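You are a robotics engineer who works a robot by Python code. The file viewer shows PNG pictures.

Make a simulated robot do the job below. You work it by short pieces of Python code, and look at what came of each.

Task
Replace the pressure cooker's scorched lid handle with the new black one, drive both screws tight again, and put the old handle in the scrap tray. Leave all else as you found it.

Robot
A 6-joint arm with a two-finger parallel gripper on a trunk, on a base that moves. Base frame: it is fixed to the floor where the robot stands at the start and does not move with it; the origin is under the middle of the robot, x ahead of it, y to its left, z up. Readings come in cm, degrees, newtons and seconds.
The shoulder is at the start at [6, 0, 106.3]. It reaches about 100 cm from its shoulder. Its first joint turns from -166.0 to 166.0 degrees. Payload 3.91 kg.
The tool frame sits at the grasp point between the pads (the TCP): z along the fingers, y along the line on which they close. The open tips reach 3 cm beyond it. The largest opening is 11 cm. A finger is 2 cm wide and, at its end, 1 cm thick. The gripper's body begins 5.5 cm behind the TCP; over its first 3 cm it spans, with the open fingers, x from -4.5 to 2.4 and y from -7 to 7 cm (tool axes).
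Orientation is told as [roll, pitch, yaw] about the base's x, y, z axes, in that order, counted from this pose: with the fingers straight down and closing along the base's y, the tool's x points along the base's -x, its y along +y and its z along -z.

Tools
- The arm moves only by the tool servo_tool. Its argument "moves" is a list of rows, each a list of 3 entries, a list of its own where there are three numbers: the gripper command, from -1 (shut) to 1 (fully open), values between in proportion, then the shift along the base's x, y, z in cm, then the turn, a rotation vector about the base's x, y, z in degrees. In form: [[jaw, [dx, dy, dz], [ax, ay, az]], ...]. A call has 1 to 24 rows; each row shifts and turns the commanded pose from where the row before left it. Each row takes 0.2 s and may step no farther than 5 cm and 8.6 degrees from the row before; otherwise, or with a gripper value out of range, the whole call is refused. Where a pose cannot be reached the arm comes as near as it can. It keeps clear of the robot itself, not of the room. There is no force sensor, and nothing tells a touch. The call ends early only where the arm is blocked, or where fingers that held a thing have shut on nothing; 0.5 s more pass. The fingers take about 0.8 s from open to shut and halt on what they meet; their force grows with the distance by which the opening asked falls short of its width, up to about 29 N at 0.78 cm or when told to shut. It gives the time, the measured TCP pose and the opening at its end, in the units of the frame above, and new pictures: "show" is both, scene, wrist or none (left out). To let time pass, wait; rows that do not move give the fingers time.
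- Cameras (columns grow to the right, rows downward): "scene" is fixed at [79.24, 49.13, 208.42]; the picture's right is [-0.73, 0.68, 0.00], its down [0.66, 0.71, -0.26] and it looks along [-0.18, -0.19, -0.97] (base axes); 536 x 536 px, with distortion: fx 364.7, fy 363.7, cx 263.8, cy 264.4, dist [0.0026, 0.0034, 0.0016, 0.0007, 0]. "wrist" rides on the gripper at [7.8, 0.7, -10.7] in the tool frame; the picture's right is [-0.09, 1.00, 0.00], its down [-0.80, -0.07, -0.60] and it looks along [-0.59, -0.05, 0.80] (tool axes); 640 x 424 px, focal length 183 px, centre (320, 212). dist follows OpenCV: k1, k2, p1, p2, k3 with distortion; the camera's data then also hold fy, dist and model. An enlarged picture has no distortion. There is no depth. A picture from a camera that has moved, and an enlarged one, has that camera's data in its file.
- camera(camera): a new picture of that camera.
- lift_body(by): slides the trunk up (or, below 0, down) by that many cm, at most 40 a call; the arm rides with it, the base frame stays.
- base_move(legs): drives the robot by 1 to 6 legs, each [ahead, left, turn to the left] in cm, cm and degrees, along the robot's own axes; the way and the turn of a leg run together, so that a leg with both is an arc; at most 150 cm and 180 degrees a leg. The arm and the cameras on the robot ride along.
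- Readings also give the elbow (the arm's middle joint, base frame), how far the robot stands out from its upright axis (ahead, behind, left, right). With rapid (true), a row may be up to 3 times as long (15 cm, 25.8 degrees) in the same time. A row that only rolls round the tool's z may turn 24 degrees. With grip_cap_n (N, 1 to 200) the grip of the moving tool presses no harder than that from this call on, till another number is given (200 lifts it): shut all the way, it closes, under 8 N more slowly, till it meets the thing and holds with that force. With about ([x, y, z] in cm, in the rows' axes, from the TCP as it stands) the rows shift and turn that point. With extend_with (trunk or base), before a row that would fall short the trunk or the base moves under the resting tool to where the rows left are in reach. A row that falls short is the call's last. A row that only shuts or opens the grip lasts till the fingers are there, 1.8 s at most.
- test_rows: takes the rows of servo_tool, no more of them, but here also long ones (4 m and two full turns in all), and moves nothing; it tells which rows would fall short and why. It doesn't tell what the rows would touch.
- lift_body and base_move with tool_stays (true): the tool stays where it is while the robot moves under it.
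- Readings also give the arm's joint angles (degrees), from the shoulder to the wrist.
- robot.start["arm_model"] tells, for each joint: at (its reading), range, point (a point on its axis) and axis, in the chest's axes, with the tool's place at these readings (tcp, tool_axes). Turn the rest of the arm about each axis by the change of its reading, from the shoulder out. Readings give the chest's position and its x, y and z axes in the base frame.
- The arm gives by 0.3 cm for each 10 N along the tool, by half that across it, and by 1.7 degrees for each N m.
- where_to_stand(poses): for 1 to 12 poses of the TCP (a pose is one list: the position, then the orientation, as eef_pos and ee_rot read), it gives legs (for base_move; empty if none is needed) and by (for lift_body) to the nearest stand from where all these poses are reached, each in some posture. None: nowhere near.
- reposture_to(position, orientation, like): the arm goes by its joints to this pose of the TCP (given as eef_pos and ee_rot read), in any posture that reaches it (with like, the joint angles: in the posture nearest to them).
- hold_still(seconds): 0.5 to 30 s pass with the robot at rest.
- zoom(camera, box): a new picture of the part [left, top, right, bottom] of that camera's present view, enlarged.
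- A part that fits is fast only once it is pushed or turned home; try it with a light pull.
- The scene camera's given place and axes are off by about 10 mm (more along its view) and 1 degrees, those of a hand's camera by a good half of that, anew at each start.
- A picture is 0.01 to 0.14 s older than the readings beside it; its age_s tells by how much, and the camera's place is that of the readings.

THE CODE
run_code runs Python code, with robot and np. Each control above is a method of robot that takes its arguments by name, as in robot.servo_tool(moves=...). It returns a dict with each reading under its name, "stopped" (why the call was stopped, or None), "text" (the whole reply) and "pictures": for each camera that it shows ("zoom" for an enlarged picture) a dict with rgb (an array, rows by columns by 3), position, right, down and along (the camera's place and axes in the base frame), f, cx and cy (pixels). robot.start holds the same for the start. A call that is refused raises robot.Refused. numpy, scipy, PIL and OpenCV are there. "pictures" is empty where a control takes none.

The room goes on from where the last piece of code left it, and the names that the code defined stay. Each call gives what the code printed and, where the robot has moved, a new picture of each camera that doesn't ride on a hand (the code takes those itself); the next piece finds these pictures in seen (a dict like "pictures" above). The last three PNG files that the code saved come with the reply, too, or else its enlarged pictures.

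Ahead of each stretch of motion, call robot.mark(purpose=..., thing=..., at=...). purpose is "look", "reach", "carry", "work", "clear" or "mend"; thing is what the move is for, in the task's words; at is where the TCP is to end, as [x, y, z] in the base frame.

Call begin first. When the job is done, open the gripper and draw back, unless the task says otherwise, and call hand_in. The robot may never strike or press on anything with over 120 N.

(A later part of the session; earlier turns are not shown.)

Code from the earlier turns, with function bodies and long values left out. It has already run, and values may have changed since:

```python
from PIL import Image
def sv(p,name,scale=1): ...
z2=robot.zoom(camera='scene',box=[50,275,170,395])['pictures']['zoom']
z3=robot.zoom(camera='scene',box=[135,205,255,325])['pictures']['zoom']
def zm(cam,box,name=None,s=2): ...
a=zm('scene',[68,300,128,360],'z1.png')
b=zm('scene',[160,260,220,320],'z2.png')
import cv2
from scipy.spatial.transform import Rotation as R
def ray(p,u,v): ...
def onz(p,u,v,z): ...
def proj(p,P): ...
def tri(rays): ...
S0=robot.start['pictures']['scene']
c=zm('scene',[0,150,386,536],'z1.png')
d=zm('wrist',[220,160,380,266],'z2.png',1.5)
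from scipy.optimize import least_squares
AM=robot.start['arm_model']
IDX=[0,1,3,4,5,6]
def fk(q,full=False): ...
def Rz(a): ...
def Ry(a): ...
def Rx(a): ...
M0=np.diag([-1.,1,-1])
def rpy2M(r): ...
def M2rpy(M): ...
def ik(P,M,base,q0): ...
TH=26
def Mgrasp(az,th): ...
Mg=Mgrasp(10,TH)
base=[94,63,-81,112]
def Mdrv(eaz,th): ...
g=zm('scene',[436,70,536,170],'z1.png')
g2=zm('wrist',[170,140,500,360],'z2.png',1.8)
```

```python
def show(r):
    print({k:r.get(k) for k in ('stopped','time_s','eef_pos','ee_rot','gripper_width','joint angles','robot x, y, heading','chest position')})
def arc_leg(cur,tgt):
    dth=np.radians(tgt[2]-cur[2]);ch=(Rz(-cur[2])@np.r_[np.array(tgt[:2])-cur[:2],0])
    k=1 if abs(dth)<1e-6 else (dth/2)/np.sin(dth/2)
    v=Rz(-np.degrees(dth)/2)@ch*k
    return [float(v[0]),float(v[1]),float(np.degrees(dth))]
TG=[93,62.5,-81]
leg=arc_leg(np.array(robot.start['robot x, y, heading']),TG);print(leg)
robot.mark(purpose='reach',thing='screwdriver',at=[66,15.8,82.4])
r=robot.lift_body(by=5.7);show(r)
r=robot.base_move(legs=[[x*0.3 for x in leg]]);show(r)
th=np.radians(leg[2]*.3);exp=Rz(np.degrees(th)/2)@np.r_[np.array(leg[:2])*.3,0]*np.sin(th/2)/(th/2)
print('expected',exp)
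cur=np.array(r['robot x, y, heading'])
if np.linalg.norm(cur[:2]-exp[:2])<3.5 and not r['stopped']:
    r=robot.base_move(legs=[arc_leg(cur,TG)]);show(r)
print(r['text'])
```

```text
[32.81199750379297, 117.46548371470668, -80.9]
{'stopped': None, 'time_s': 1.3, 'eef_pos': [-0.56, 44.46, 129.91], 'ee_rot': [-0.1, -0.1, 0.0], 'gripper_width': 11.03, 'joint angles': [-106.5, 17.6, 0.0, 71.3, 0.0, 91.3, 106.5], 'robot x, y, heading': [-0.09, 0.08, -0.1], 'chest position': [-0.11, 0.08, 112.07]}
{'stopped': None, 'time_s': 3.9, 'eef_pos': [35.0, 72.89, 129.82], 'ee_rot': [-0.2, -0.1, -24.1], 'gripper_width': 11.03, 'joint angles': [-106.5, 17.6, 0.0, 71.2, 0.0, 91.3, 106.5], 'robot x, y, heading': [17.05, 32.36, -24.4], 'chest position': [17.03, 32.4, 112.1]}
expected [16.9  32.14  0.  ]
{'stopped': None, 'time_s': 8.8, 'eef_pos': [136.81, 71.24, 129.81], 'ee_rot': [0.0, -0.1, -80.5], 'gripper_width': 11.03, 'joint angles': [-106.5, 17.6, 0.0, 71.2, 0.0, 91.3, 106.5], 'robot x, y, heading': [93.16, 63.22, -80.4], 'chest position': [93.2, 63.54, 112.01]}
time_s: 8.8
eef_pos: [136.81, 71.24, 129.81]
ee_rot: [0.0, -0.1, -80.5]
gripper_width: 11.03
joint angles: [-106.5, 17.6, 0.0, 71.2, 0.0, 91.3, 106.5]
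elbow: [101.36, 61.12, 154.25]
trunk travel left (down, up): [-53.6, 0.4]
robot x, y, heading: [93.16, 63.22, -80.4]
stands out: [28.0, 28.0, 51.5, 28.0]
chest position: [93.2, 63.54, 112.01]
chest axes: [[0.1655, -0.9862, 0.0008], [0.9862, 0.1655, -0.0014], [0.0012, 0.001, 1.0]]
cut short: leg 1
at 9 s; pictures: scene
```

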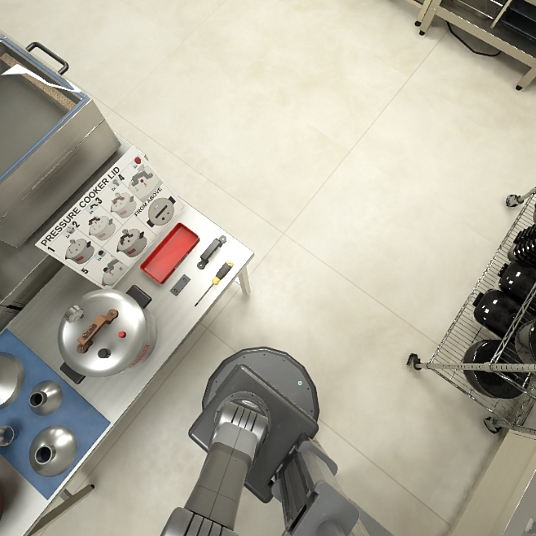

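```python
from scipy.spatial.transform import Slerp, RotationSpline
from scipy.interpolate import CubicSpline, PchipInterpolator
from PIL import ImageDraw
ST={'P':np.array(r['eef_pos']),'M':rpy2M(r['ee_rot']),'jaw':1.0,'r':r}
def jawof(w): return float(np.clip(w/11*2-1,-1,1))
def rows_from(poses,P0=None,M0_=None):
    P=ST['P'] if P0 is None else P0;M=ST['M'] if M0_ is None else M0_;rows=[]
    for p,m,j in poses:
        rows.append([float(j),[float(x) for x in (p-P)],[float(x) for x in R.from_matrix(m@M.T).as_rotvec(degrees=True)]]);P,M=p,m
    return rows
def plan(wps,jaw=None,v=4.0,w=7.5,ease=True):
    Ps=[ST['P']]+[np.array(p,float) for p,m in wps];Ms=[ST['M']]+[m for p,m in wps]
    dur=[max(np.linalg.norm(Ps[i+1]-Ps[i])/v,np.degrees(R.from_matrix(Ms[i+1]@Ms[i].T).magnitude())/w,1e-3) for i in range(len(wps))]
    T=np.r_[0,np.cumsum(dur)]
    fp=PchipInterpolator(T,np.array(Ps));fr=Slerp(T,R.from_matrix(np.array(Ms)))
    j1=ST['jaw'] if jaw is None else jaw
    n=max(1,int(np.ceil(T[-1]))+(1 if ease and T[-1]>1 else 0))
    while True:
        wt=np.ones(n)
        if ease and n>=3: wt[0]=wt[-1]=0.5
        if ease and n>=7: wt[0]=wt[-1]=0.35;wt[1]=wt[-2]=0.75
        s=np.cumsum(wt)/wt.sum();s[-1]=1
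        poses=[(fp(x*T[-1]),fr(min(x*T[-1],T[-1])).as_matrix(),ST['jaw']+(j1-ST['jaw'])*min(1,x*1.3)) for x in s]
        rows=rows_from(poses)
        if max(np.linalg.norm(x[1]) for x in rows)<4.95 and max(np.linalg.norm(x[2]) for x in rows)<8.55: return poses
        n+=1
def run(poses,quiet=False,**kw):
    nch=int(np.ceil(len(poses)/24));sz=int(np.ceil(len(poses)/nch))
    for i in range(0,len(poses),sz):
        ch=poses[i:i+sz]
        r=robot.servo_tool(moves=rows_from(ch),**kw)
        ST['P'],ST['M'],ST['jaw']=ch[-1];ST['r']=r
        dp=np.array(r['eef_pos'])-ST['P'];dr=R.from_matrix(rpy2M(r['ee_rot'])@ST['M'].T).as_rotvec(degrees=True)
        if not quiet or r['stopped']: print('t',r['time_s'],'pos',r['eef_pos'],'dp',dp,'dr',dr,'w',r['gripper_width'],'q',r['joint angles'],'chest',r['chest position'][2])
        if r['stopped'] or 'short' in r['text']:
            print(r['text']);ST['P']=np.array(r['eef_pos']);ST['M']=rpy2M(r['ee_rot']);raise RuntimeError('stopped')
    return r
def go(wps,jaw=None,v=4.0,w=7.5,**kw): return run(plan(wps,jaw,v,w),**kw)
def test(poses):
    k=int(np.ceil(len(poses)/24));ps=poses[::-1][::k][::-1]
    t=robot.test_rows(moves=rows_from(ps));print(t['text']);return t
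def wrist(name=None,s=1.6):
    p=robot.camera(camera='wrist')['pictures']['wrist']
    if name: sv(p,name,s)
    return p
ps=plan([([137,42,127],Mdrv(85,0)),([114,14,120],Mdrv(70,0))],v=4.8)
test(ps)
run(ps)
W1=wrist('z1.png')
```

```text
every row is in reach
t 13.5 pos [113.94, 13.95, 120.22] dp [-0.06 -0.05  0.22] dr [0.2  0.25 0.2 ] w 11.03 q [-22.8, 24.6, 0.0, 77.7, -0.2, 78.0, 52.1] chest 112.12
at 13 s; pictures: scene, z1.png
```

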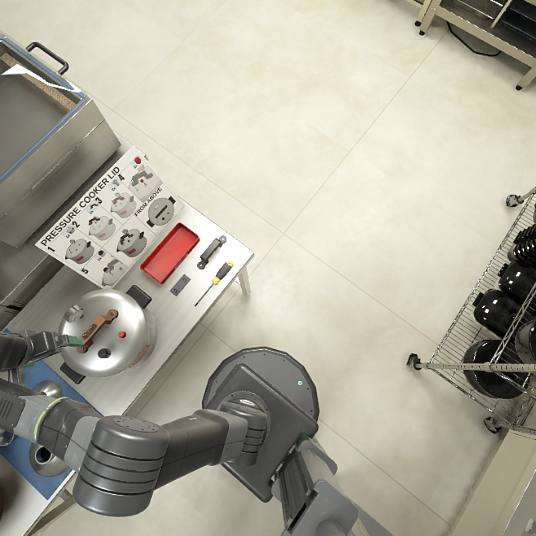

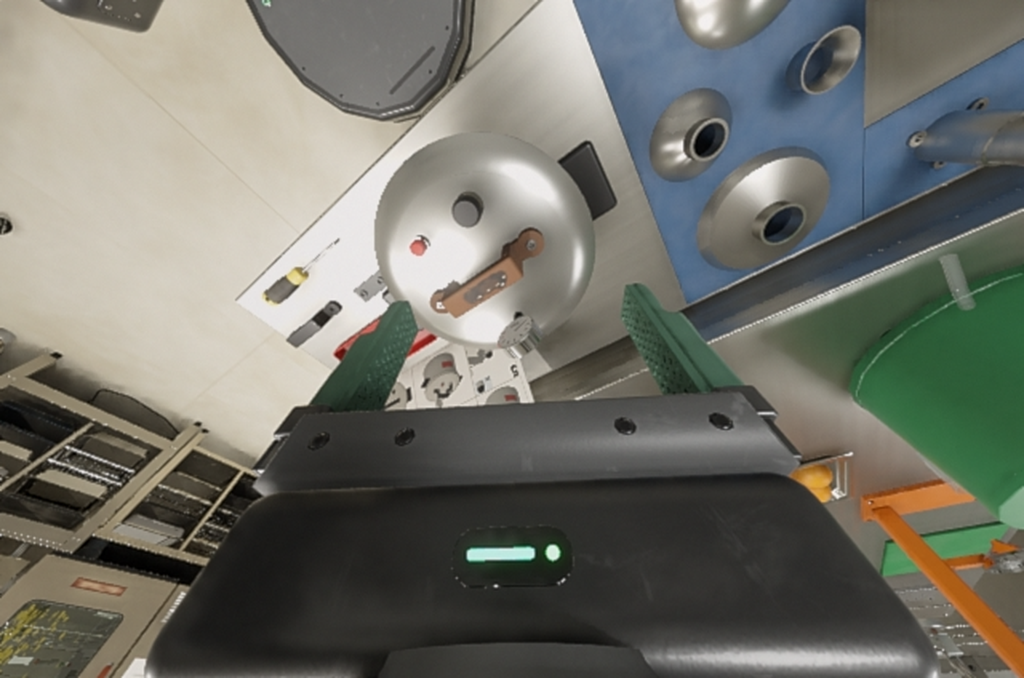

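```python
def zat(cam,uv,mag=6):
    W,H=(640,424) if cam=='wrist' else (536,536)
    w,h=W/mag,H/mag
    l=float(np.clip(uv[0]-w/2,0,W-w));t=float(np.clip(uv[1]-h/2,0,H-h))
    z=robot.zoom(camera=cam,box=[int(round(l)),int(round(t)),int(round(l+w)),int(round(t+h))])
    p=z['pictures']['zoom'];p['cam']=cam;p['P']=np.array(ST['r']['eef_pos']);p['M']=rpy2M(ST['r']['ee_rot']);p['Pc']=ST['P'].copy();p['Mc']=ST['M'].copy()
    return p
A1=zat('wrist',(305,165));sv(A1,'z1.png',2)
A2=zat('wrist',(200,185));sv(A2,'z2.png',2)
print({k:v for k,v in A1.items() if k!='rgb'},A1['rgb'].shape)
FL=zat('wrist',(255,200));FR=zat('wrist',(395,190))
Image.fromarray(np.hstack([FL['rgb'][:,160:480],FR['rgb'][:,160:480]])).resize((1280,FL['rgb'].shape[0]*2),Image.LANCZOS).save('z3.png')
```

```text
{'position': array([117.21,  21.03, 130.79]), 'right': array([ 0.91, -0.42, -0.01]), 'down': array([-0.33, -0.73,  0.59]), 'along': array([-0.25, -0.54, -0.81]), 'f': 1104.9, 'cx': 410.6, 'cy': 495.8, 'age_s': 0.038, 'cam': 'wrist', 'P': array([113.94,  13.95, 120.22]), 'M': array([[ 0.34,  0.94, -0.  ],
       [ 0.94, -0.34,  0.  ],
       [ 0.  , -0.01, -1.  ]]), 'Pc': array([114.,  14., 120.]), 'Mc': array([[ 0.34,  0.94,  0.  ],
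       [ 0.94, -0.34,  0.  ],
       [ 0.  ,  0.  , -1.  ]])} (424, 640, 3)
at 13 s; pictures: z1.png, z2.png, z3.png
```

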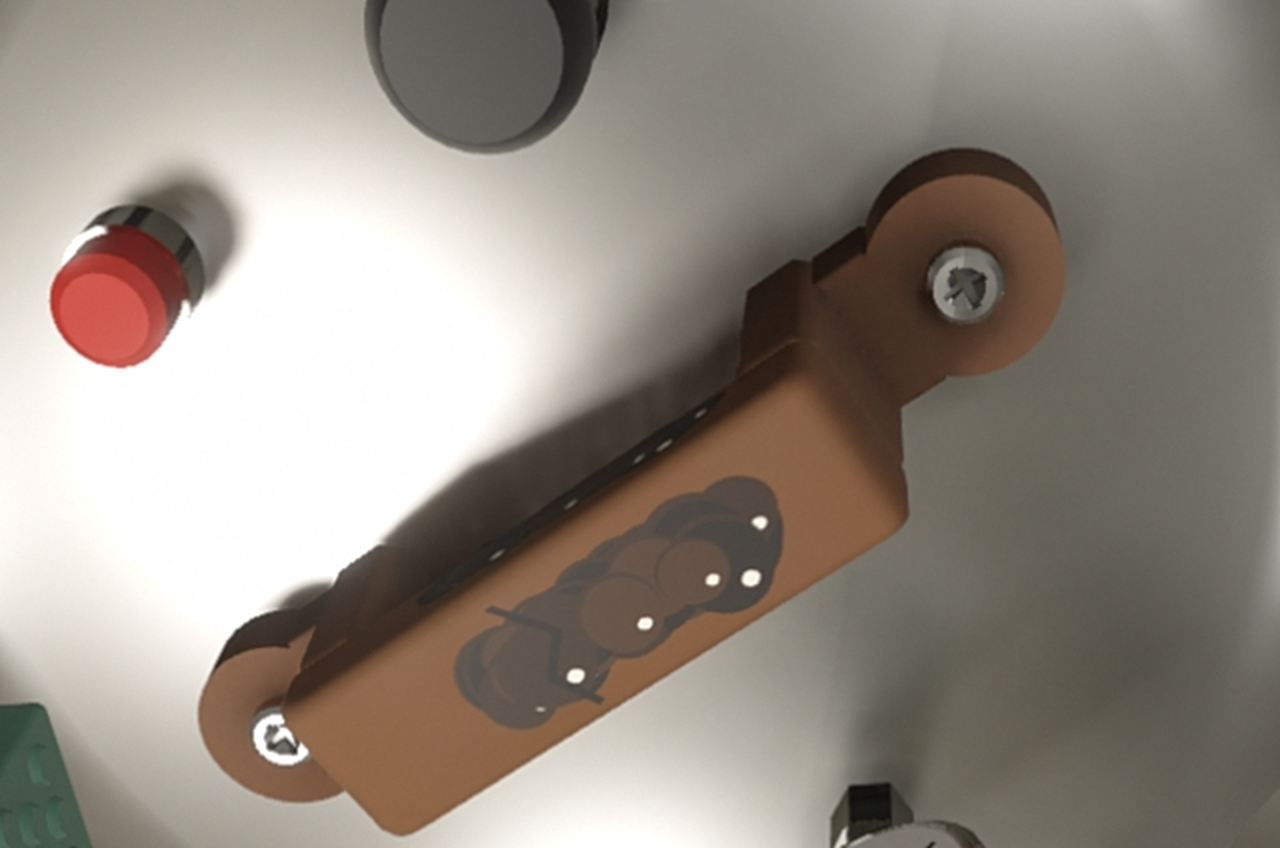

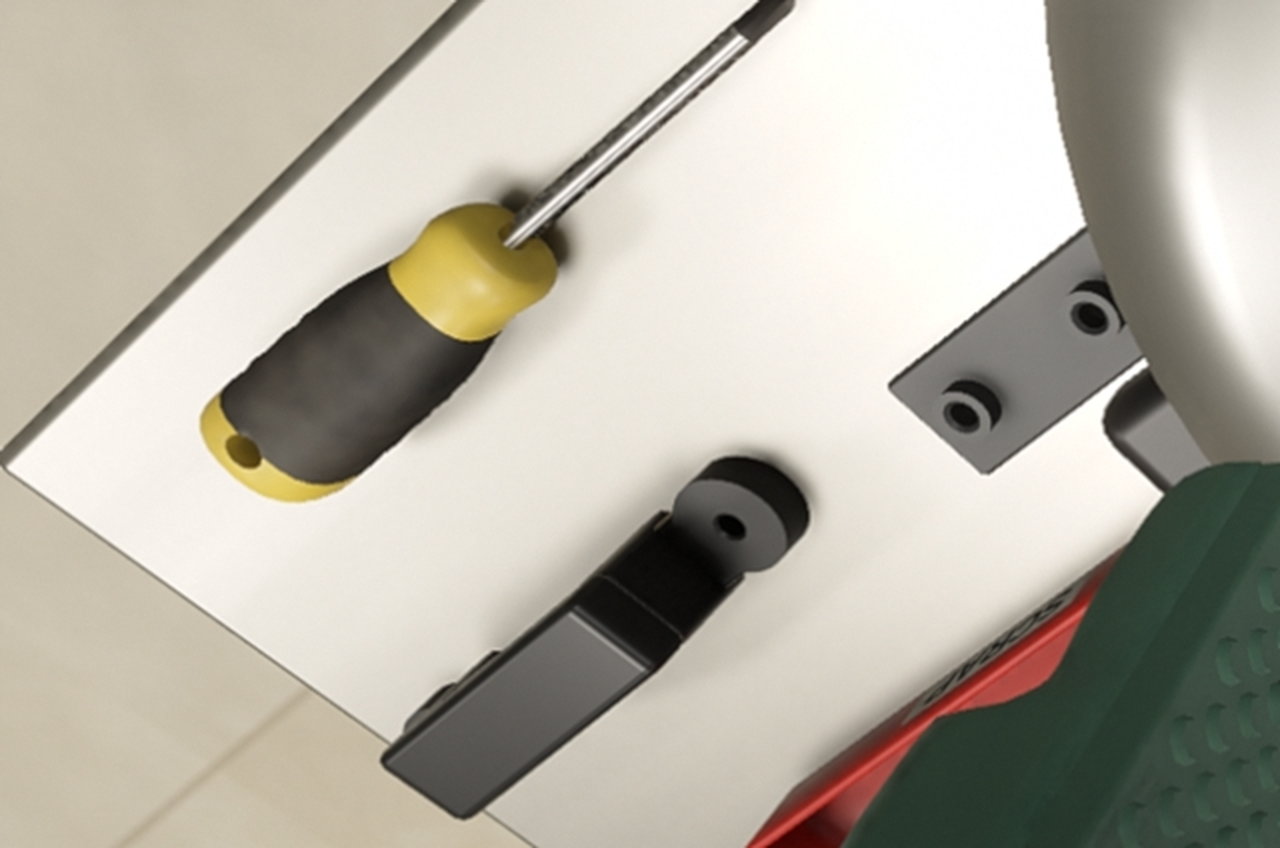

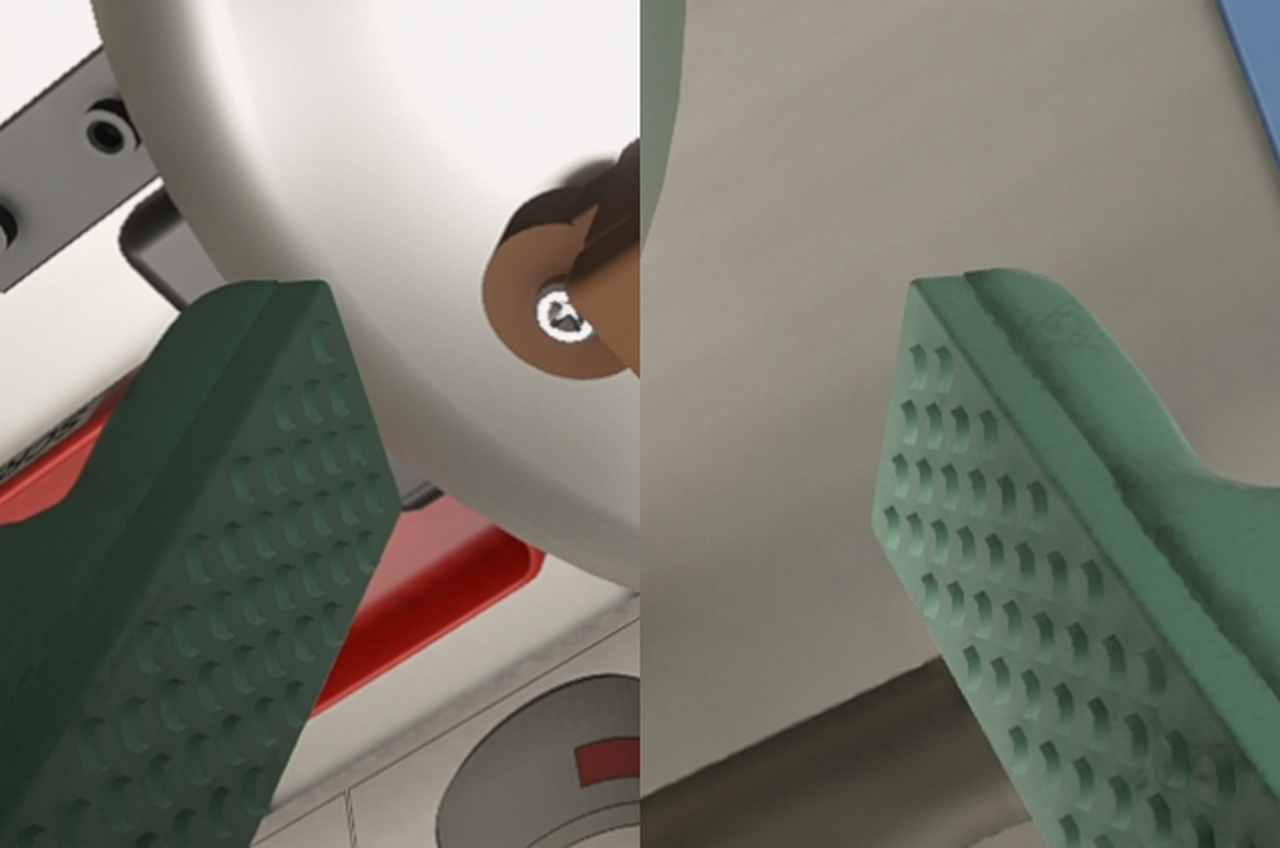

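```python
OBS=[]
def ob(p,s=2,**kw):
    for k,uv in kw.items(): OBS.append((k,p,np.array(uv,float)/s))
for p in (a,b,z2,z3): p['cam']='scene'
G1=zm('scene',[185,228,245,288]);G1['cam']='scene'
ob(a,s1=(779,238),s2=(233,860),red=(935,613),d1=(411,488),d2=(359,555),d3=(308,613),d4=(276,625),d5=(277,677))
ob(b,k1=(431,347),k2=(272,534),h2=(727,92))
ob(G1,h1=(674,190),hang=(789,638))
ob(A1,s1=(281,739),s2=(965,288),red=(107,318),d1=(576,676),d2=(645,623),d3=(713,579),d4=(751,578),d5=(760,522))
ob(A2,k1=(964,413),k2=(1091,317),h2=(731,526),hang=(243,451))
FING=[(FL,(327/2+160,281/2),(1,-5.515,3)),(FL,(401/2+160,513/2),(-1,-5.515,3)),(FR,((912-640)/2+160,279/2),(1,5.515,3)),(FR,((871-640)/2+160,524/2),(-1,5.515,3))]
for k in sorted(set(o[0] for o in OBS)):
    rs=[ray(p,*uv) for n,p,uv in OBS if n==k]
    if len(rs)>1: print(k,*tri(rs))
for p,uv,X in FING: print(proj(p,p['P']+p['M']@np.array(X))-uv)
go([([90,15,110],Mdrv(48,-12))])
W2=wrist('z1.png')
```

```text
d1 [108.34   9.63 105.06] [0.243, 0.243]
d2 [109.54   9.95 105.12] [0.251, 0.251]
d3 [110.63  10.17 105.2 ] [0.253, 0.253]
d4 [111.09  10.   105.24] [0.255, 0.255]
d5 [111.53  10.68 105.32] [0.244, 0.244]
h2 [73.04  9.35 81.84] [0.082, 0.082]
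hang [65.43 16.35 83.63] [0.046, 0.046]
k1 [80.78  9.37 81.88] [0.104, 0.104]
k2 [85.5  10.18 82.08] [0.08, 0.08]
red [104.23  15.75 102.14] [0.124, 0.124]
s1 [102.52   9.06 101.55] [0.216, 0.216]
s2 [114.69  11.38 102.34] [0.2, 0.2]
[-10.46 -14.24]
[ -6.98 -11.03]
[-16.38 -17.02]
[-14.51 -11.19]
t 15.6 pos [89.91, 14.86, 110.11] dp [-0.09 -0.14  0.11] dr [ 0.21 -0.06  0.22] w 11.03 q [10.2, 29.1, 0.0, 88.1, 8.3, 72.1, 38.0] chest 112.07
at 16 s; pictures: scene, z1.png
```

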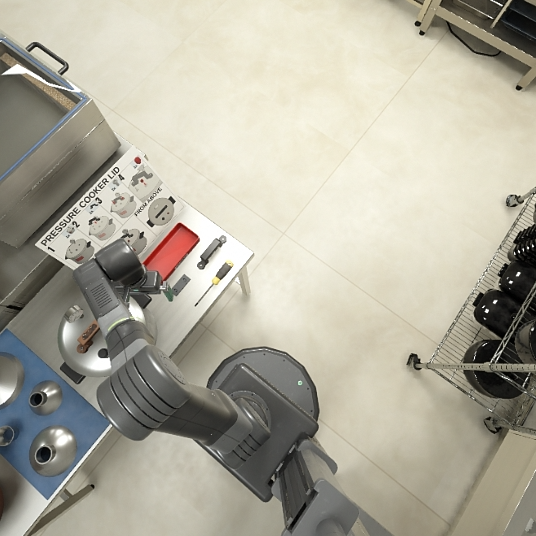

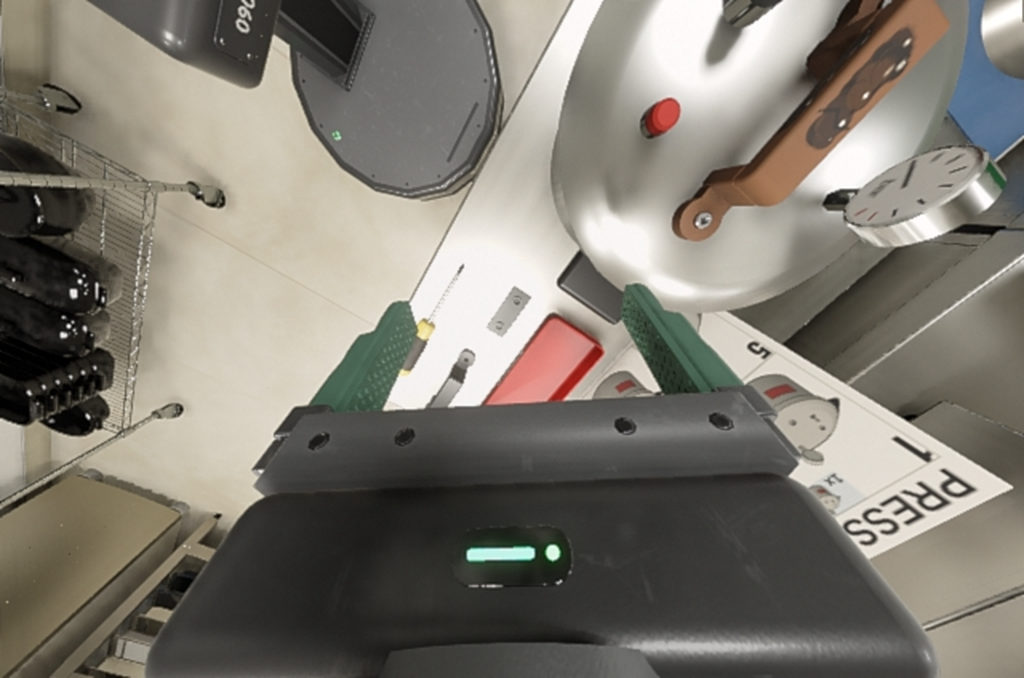

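```python
def tile(ps,name,s=1):
    ims=[p['rgb'] for p in ps]
    while len(ims)%2: ims.append(np.zeros_like(ims[0]))
    im=Image.fromarray(np.vstack([np.hstack(ims[i:i+2]) for i in range(0,len(ims),2)]))
    if s!=1: im=im.resize((int(im.width*s),int(im.height*s)),Image.LANCZOS)
    im.save(name)
B1=zat('wrist',(298,195));sv(B1,'z1.png',2)
B2=zat('wrist',(430,105),4);sv(B2,'z2.png',2)
B3=zat('wrist',(540,52));sv(B3,'z3.png',2)
```

```text
at 16 s; pictures: z1.png, z2.png, z3.png
```

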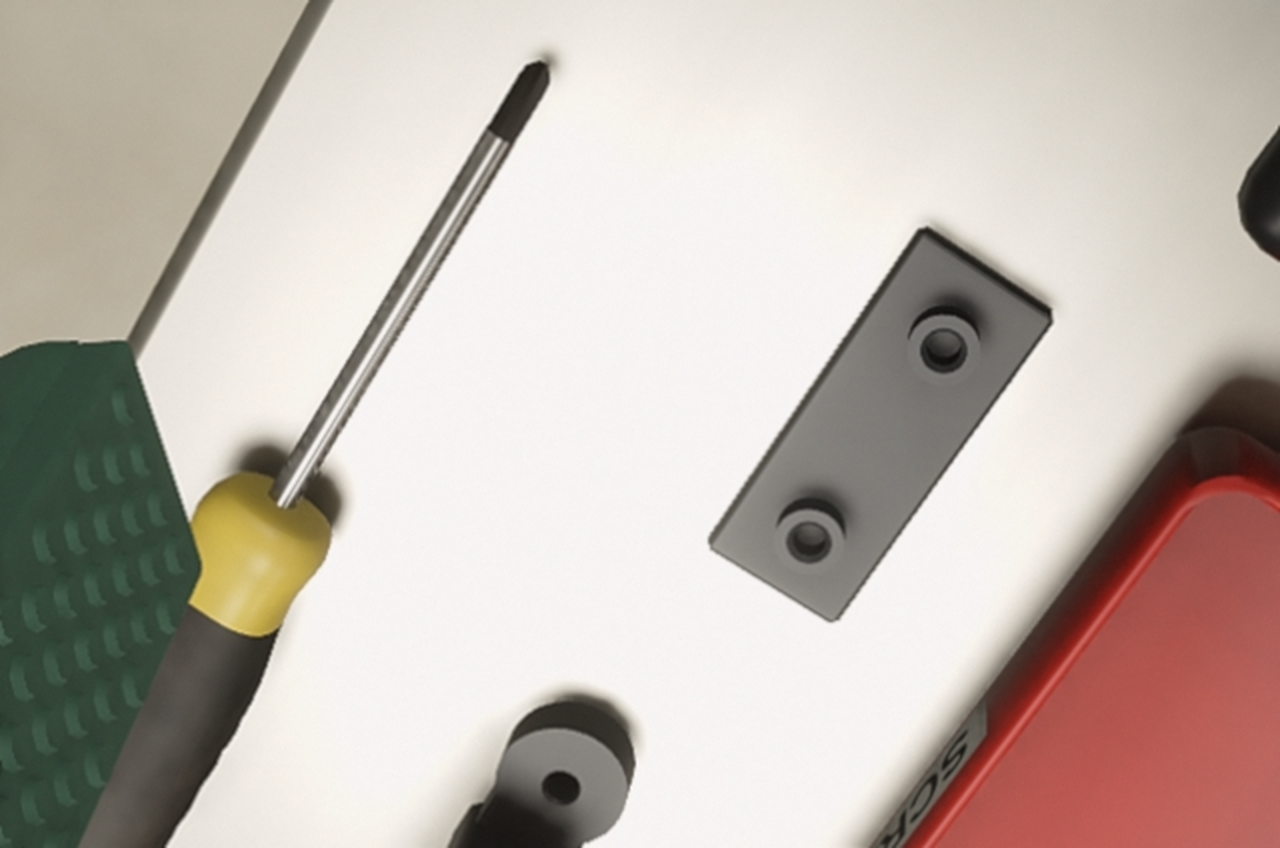

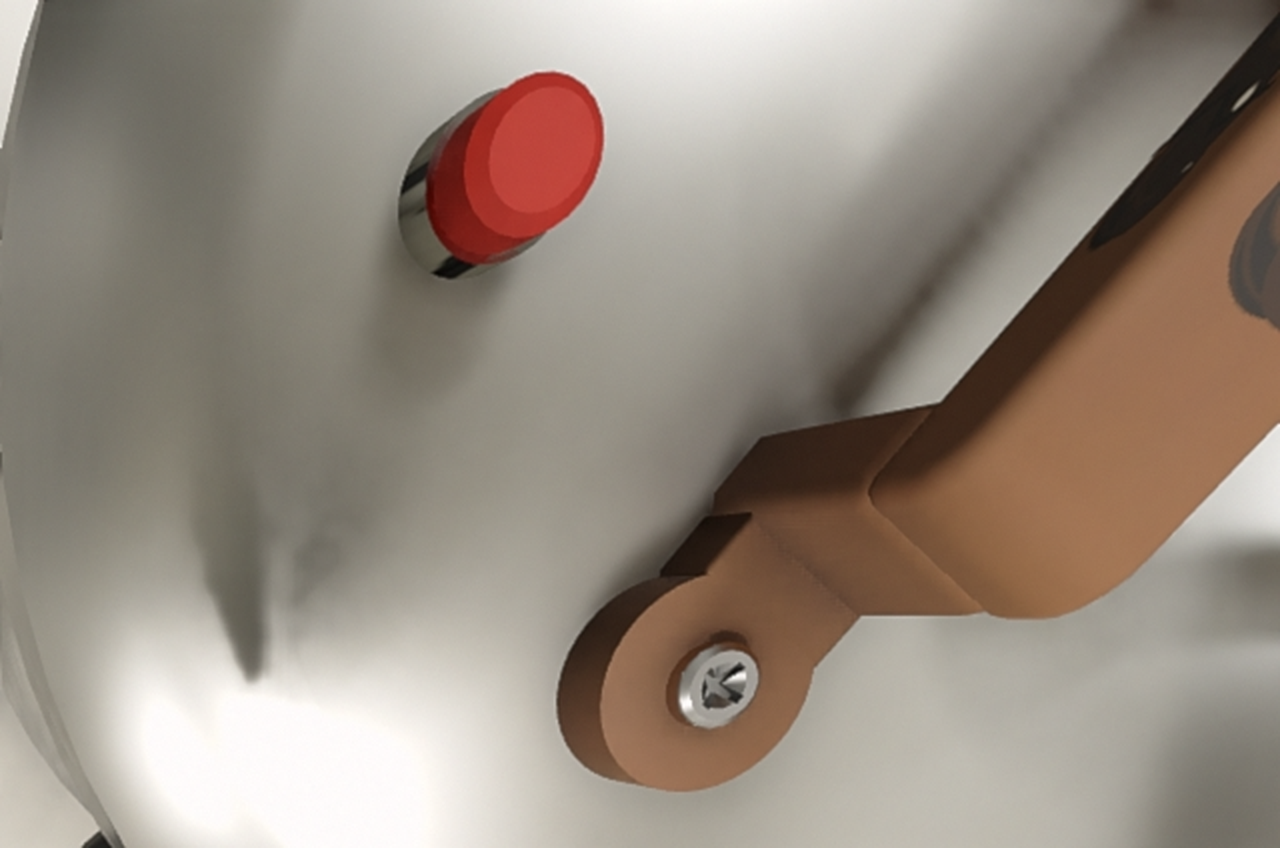

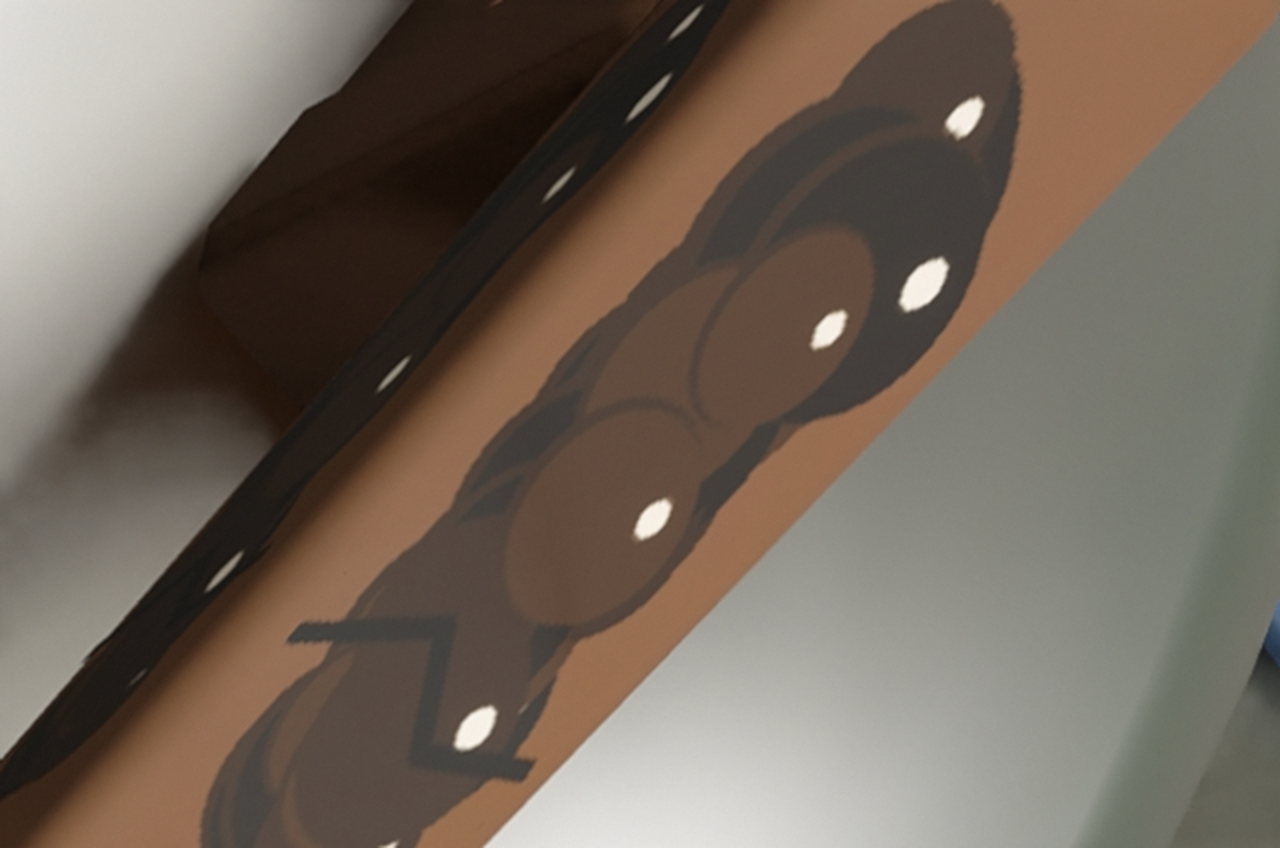

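```python
ob(B1,k1=(810,541),k2=(944,351),h2=(561,788),tip=(543,62),band=(500,135))
ob(b,tip=(622,829),band=(676,766))
ob(B2,s1=(724,686),red=(542,150))
ob(B3,d1=(475,728),d2=(653,519),d3=(828,329),d4=(924,284),d5=(965,117))
def camR(p): 
    A=np.array([p['right'],p['down'],p['along']]).T;U,_,V=np.linalg.svd(A);return U@V
CAL={'w':np.zeros(6),'s':np.zeros(6),'pose':{}}
def pkey(p): return tuple(np.round(p['position'],2))
def cpose(p,cal=None):
    cal=cal or CAL
    x=cal['w'] if p['cam']=='wrist' else cal['s']
    A=camR(p);o=np.array(p['position'])+A@x[:3];A=A@R.from_rotvec(x[3:],degrees=True).as_matrix()
    if p['cam']=='wrist' and pkey(p) in cal['pose']:
        e=cal['pose'][pkey(p)];E=R.from_rotvec(e[3:],degrees=True).as_matrix()
        o=p['P']+e[:3]+E@(o-p['P']);A=E@A
    return o,A
def cproj(p,X,cal=None):
    o,A=cpose(p,cal);d=A.T@(np.array(X,float)-o);return np.array([p['cx'],p['cy']])+p['f']*d[:2]/d[2]
def cray(p,u,v):
    o,A=cpose(p);d=A@np.array([(u-p['cx'])/p['f'],(v-p['cy'])/p['f'],1]);return o,d/np.linalg.norm(d)
def conz(p,u,v,z):
    o,d=cray(p,u,v);return o+d*(z-o[2])/d[2]
# nominal mount in tool frame
CT=np.mean([p['M'].T@(p['position']-p['P']) for p in (A1,B1)],0);CR=R.from_matrix([p['M'].T@camR(p) for p in (A1,B1)]).mean().as_matrix()
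print(CT,CR)
def tcam(cal=None):
    x=(cal or CAL)['w'];return CT+CR@x[:3],CR@R.from_rotvec(x[3:],degrees=True).as_matrix()
def tproj(p,X,cal=None):
    o,A=tcam(cal);d=A.T@(np.array(X,float)-o);return np.array([p['cx'],p['cy']])+p['f']*d[:2]/d[2]
def tray(p,u,v):
    o,A=tcam();d=A@np.array([(u-p['cx'])/p['f'],(v-p['cy'])/p['f'],1]);return o,d/np.linalg.norm(d)
PT={}
def bundle(level=(('s1','s2'),('k1','k2'),('d1','d5')),verbose=True):
    names=[k for k in sorted(set(o[0] for o in OBS)) if len(set(pkey(o[1]) for o in OBS if o[0]==k))>1]
    obs=[o for o in OBS if o[0] in names]
    keys=sorted(set(pkey(o[1]) for o in obs if o[1]['cam']=='wrist'))
    X0=[tri([cray(p,*uv) for n,p,uv in obs if n==k])[0] for k in names]
    def un(x):
        cal={'w':x[:6],'s':x[6:12],'pose':{k:x[12+6*i:18+6*i] for i,k in enumerate(keys)}}
        return cal,dict(zip(names,x[12+6*len(keys):].reshape(-1,3)))
    def f(x):
        cal,X=un(x);rs=[];cache={}
        for n,p,uv in obs:
            if id(p) not in cache: cache[id(p)]=cpose(p,cal)
            o,A=cache[id(p)];d=A.T@(X[n]-o)
            rs.append((np.array([p['cx'],p['cy']])+p['f']*d[:2]/d[2]-uv)/0.8)
        for p,uv,Xt in FING: rs.append((tproj(p,Xt,cal)-uv)/3)
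        rs+= [x[:3]/.35,x[3:6]/.35,x[6:9]/[.7,.7,1.5],x[9:12]/.7]
        for k in keys: rs+=[cal['pose'][k][:3]/.05,cal['pose'][k][3:]/.1]
        for u,v in level:
            if u in X and v in X: rs.append([(X[u][2]-X[v][2])/.02])
        return np.concatenate(rs)
    s=least_squares(f,np.r_[CAL['w'],CAL['s'],np.zeros(6*len(keys)),np.ravel(X0)],loss='soft_l1',f_scale=2)
    cal,X=un(s.x);CAL.update(cal);PT.update(X)
    sd=np.sqrt(np.diag(np.linalg.inv(s.jac.T@s.jac)))
    if verbose:
        print('cost',s.cost,'w',cal['w'],'+-',sd[:6],'s',cal['s'])
        for k in keys: print('  pose',np.array(k),cal['pose'][k])
        for i,k in enumerate(names): print(k,X[k],'+-',sd[12+6*len(keys)+3*i:][:3],'res',[round(float(np.linalg.norm(cproj(p,X[k])-uv)),1) for n,p,uv in obs if n==k])
        print('fing',[tproj(p,Xt)-uv for p,uv,Xt in FING])
bundle()
for uv in ((75,415),(1015,365)):
    o,dd=tray(g2,uv[0]/1.8,uv[1]/1.8);print('rail',o+dd*(-5.5-o[2])/dd[2])
for uv in ((255,495),(800,478),(150,660),(935,655)):
    o,dd=tray(W2,uv[0]/1.6,uv[1]/1.6);print('body',o+dd*(2.4-o[0])/dd[0])
g['cam']='scene';P0=np.array(robot.start['eef_pos'])
im=Image.fromarray(g['rgb']).resize((1072,1072),Image.LANCZOS);dr=ImageDraw.Draw(im)
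off=np.array([138,684])-2*cproj(g,P0+M0@np.array([-1,-5.5,3]));print(off)
for yy,col in ((6,'red'),(7,'blue')):
  for zz in (-5.5,-8.5):
    pts=[tuple(2*cproj(g,P0+M0@np.array(X))+off) for X in ((-4.5,-yy,zz),(-4.5,yy,zz),(2.4,yy,zz),(2.4,-yy,zz),(-4.5,-yy,zz))];dr.line(pts,fill=col)
im.save('z1.png')
```

```text
[  7.86   0.61 -10.72] [[-0.09 -0.8  -0.59]
 [ 1.   -0.07 -0.05]
 [-0.   -0.59  0.8 ]]
cost 10.623928498335005 w [-0.04 -0.25  0.27  0.02 -0.35 -0.34] +- [0.06 0.06 0.06 0.19 0.2  0.16] s [ 0.47  0.12  0.67  0.25  0.11 -0.42]
  pose [ 94.01  18.51 122.41] [ 0.01  0.02 -0.02  0.04 -0.03  0.01]
  pose [117.21  21.03 130.79] [-0.01 -0.02  0.03 -0.03  0.05  0.01]
band [81.75 19.07 80.58] +- [0.13 0.14 0.3 ] res [0.3, 0.3]
d1 [107.8    9.61 103.82] +- [0.06 0.07 0.1 ] res [0.2, 0.1, 0.1]
d2 [109.02   9.92 103.83] +- [0.06 0.07 0.1 ] res [0.3, 0.4, 0.1]
d3 [110.13  10.12 103.81] +- [0.06 0.07 0.1 ] res [0.3, 0.2, 0.0]
d4 [110.6    9.93 103.82] +- [0.06 0.07 0.11] res [0.3, 0.3, 0.0]
d5 [111.05  10.59 103.82] +- [0.06 0.07 0.1 ] res [0.5, 0.3, 0.2]
h2 [72.21  9.47 81.35] +- [0.18 0.16 0.3 ] res [0.3, 0.1, 0.4]
hang [64.58 16.47 83.3 ] +- [0.2  0.16 0.31] res [0.1, 0.1]
k1 [79.94  9.48 81.24] +- [0.14 0.15 0.29] res [0.2, 0.5, 0.2]
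k2 [84.65 10.27 81.24] +- [0.12 0.15 0.29] res [0.5, 0.3, 0.3]
red [103.54  15.83 100.84] +- [0.06 0.07 0.11] res [1.1, 1.0, 1.0]
s1 [101.91   9.1  100.52] +- [0.06 0.08 0.12] res [1.1, 0.2, 0.9]
s2 [114.3   11.25 100.52] +- [0.07 0.08 0.12] res [0.7, 0.6]
tip [83.35 19.33 80.59] +- [0.12 0.13 0.3 ] res [0.2, 0.2]
fing [array([-1.04, -2.26]), array([1.93, 0.62]), array([-0.49, -2.04]), array([-0.01,  3.81])]
rail [ 2.34 -5.3  -5.5 ]
rail [ 2.35  5.41 -5.5 ]
body [ 2.4  -5.08 -7.54]
body [ 2.4   5.21 -7.59]
body [ 2.4  -4.92 -9.77]
body [ 2.4   5.13 -9.74]
[5.75 0.79]
at 16 s; pictures: z1.png
```

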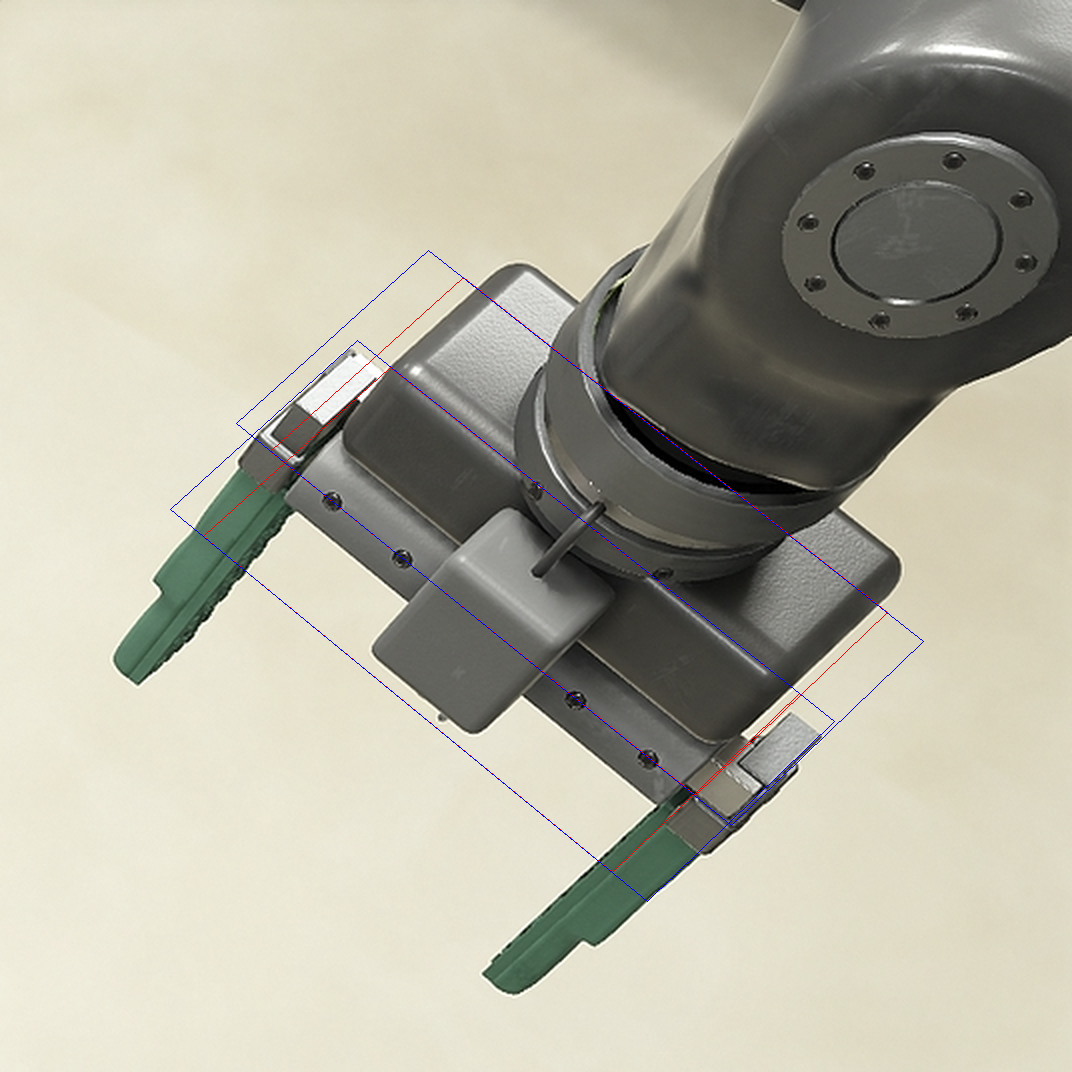

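```python
BASE=[93.2,63.54,-80.47,112.05]
print(ik([65,16.3,82.7],Mgrasp(9.5,23),BASE,[50,80,45,35,100,30]))
ps=plan([([72,16,102],Mdrv(25,-38)),([58,15.2,89],Mgrasp(9.5,27))],jaw=jawof(5.5))
test(ps);run(ps)
W3=wrist('z1.png')
C1=zat('wrist',(318,150),4);sv(C1,'z2.png',2)
W3['cam']='wrist';W3['P']=C1['P']
C2=zat('wrist',cproj(W3,[66,8.5,82]),3);sv(C2,'z3.png',2)
```

```text
(array([ 52.03,  85.63,  43.26,  36.71, 108.56,  30.33]), np.float64(1.3218254292590968e-08))
would fall short: row 11 (row 11: joint 5 at its end (1 is at the shoulder); short by 0.9 cm and 1.0 degrees; another posture of the arm reaches the last pose; with extend_with the robot looks for a place from which the rows are in reach)
t 19.0 pos [58.6, 15.1, 89.51] dp [ 0.6  -0.1   0.51] dr [-0.4   0.94  0.76] w 5.52 q [54.5, 81.3, 0.0, 36.3, 33.9, 115.0, 33.7] chest 112.09
time_s: 19.0
eef_pos: [58.6, 15.1, 89.51]
ee_rot: [0.5, 62.0, -169.3]
gripper_width: 5.52
joint angles: [54.5, 81.3, 0.0, 36.3, 33.9, 115.0, 33.7]
elbow: [64.68, 27.74, 123.51]
out of reach, approached as far as the arm can: row 11 (row 11: joint 5 at its end (1 is at the shoulder); short by 0.7 cm and 1.0 degrees)
joints allow a turn about the tool's z of: [130.0, -200.0]
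trunk travel left (down, up): [-53.6, 0.4]
robot x, y, heading: [93.16, 63.23, -80.4]
stands out: [52.9, 28.0, 28.0, 65.7]
chest position: [92.8, 63.33, 112.09]
chest axes: [[0.1655, -0.9862, -0.0011], [0.9862, 0.1655, 0.0022], [-0.002, -0.0014, 1.0]]
Traceback (most recent call last):
  File "code12", line 5, in <module>
    test(ps);run(ps)
             ~~~^^^^
  File "code7", line 37, in run
    print(r['text']);ST['P']=np.array(r['eef_pos']);ST['M']=rpy2M(r['ee_rot']);raise RuntimeError('stopped')
                                                                               ^^^^^^^^^^^^^^^^^^^^^^^^^^^^^
RuntimeError: stopped
at 19 s; pictures: scene
```

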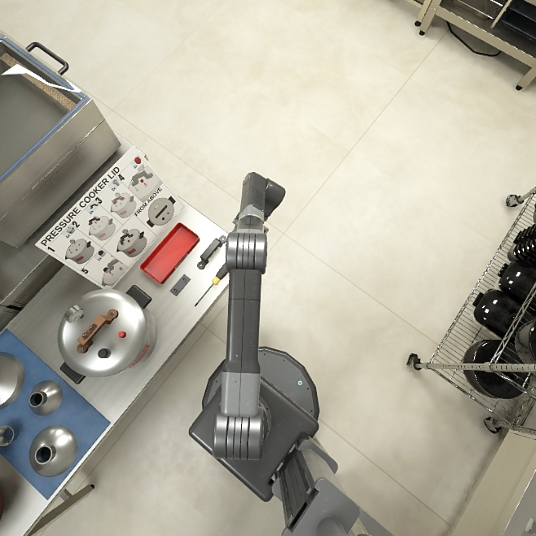

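```python
def wrist(name=None,s=1.6):
    p=robot.camera(camera='wrist')['pictures']['wrist']
    p['cam']='wrist';p['P']=np.array(ST['r']['eef_pos']);p['M']=rpy2M(ST['r']['ee_rot'])
    if name: sv(p,name,s)
    return p
def ok(poses):
    t=test(poses)
    if 'every row is in reach' not in t['text']: raise RuntimeError('not in reach')
    return poses
W3=wrist('z1.png')
C1=zat('wrist',cproj(W3,[71,17.4,81.5]),2.6);sv(C1,'z2.png',2)
C2=zat('wrist',cproj(W3,[68,8.5,82]),2.3);sv(C2,'z3.png',2)
```

```text
at 19 s; pictures: z1.png, z2.png, z3.png
```

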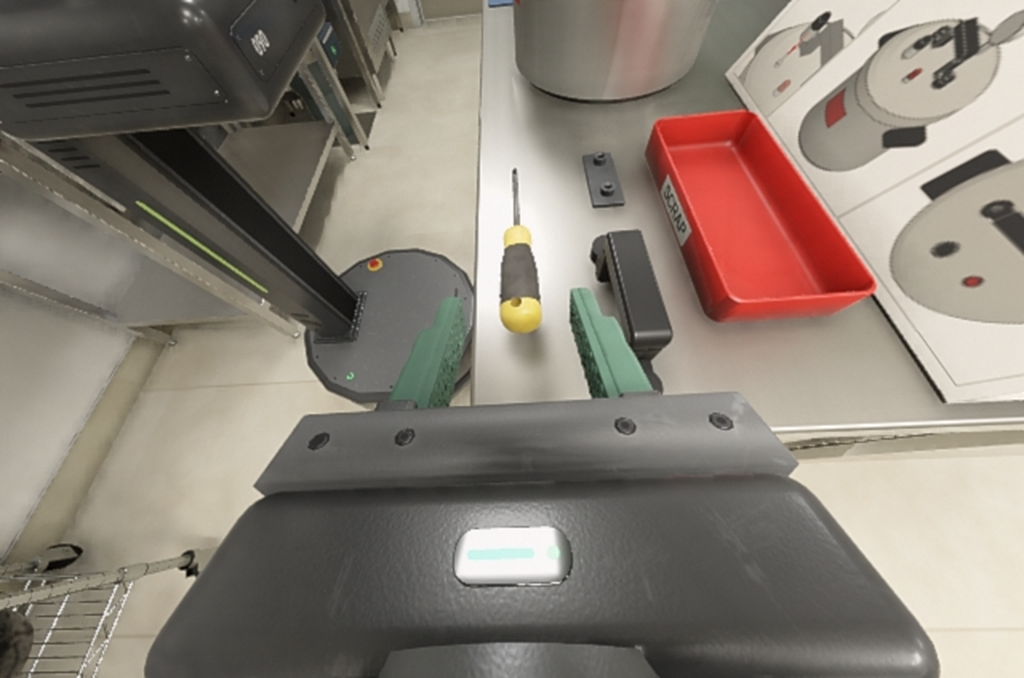

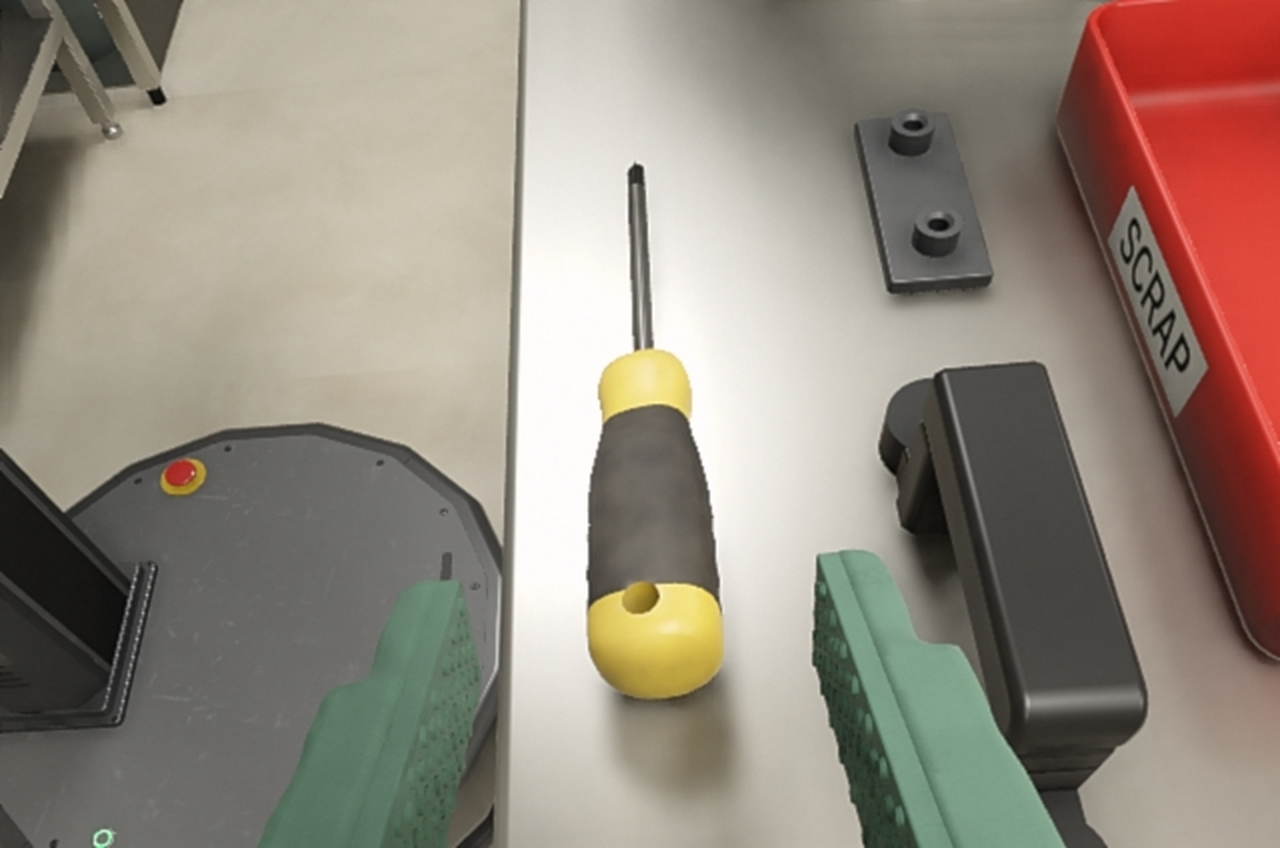

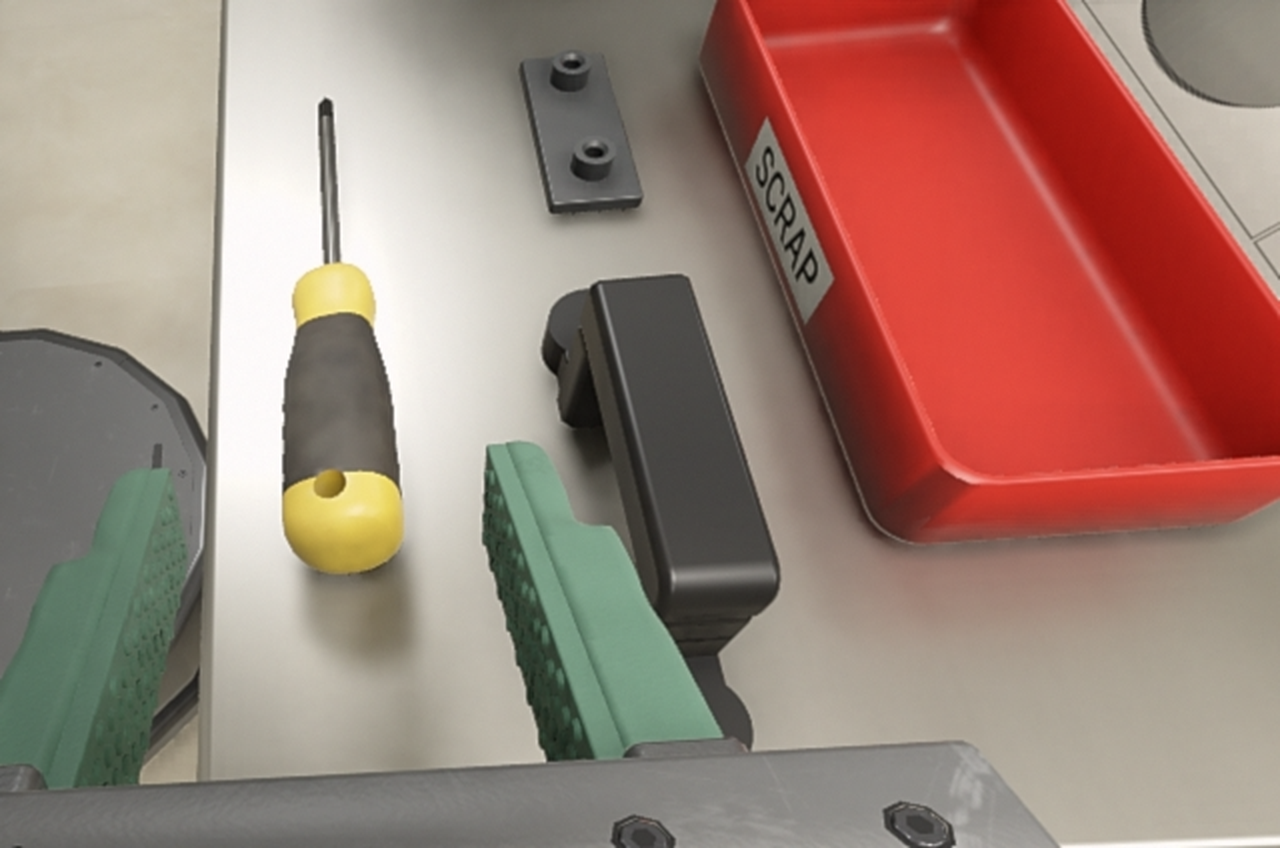

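```python
C3=zat('wrist',(352,118));sv(C3,'z1.png',2)
C4=zat('wrist',(325,178),5.5);sv(C4,'z2.png',2)
```

```text
at 19 s; pictures: z1.png, z2.png
```

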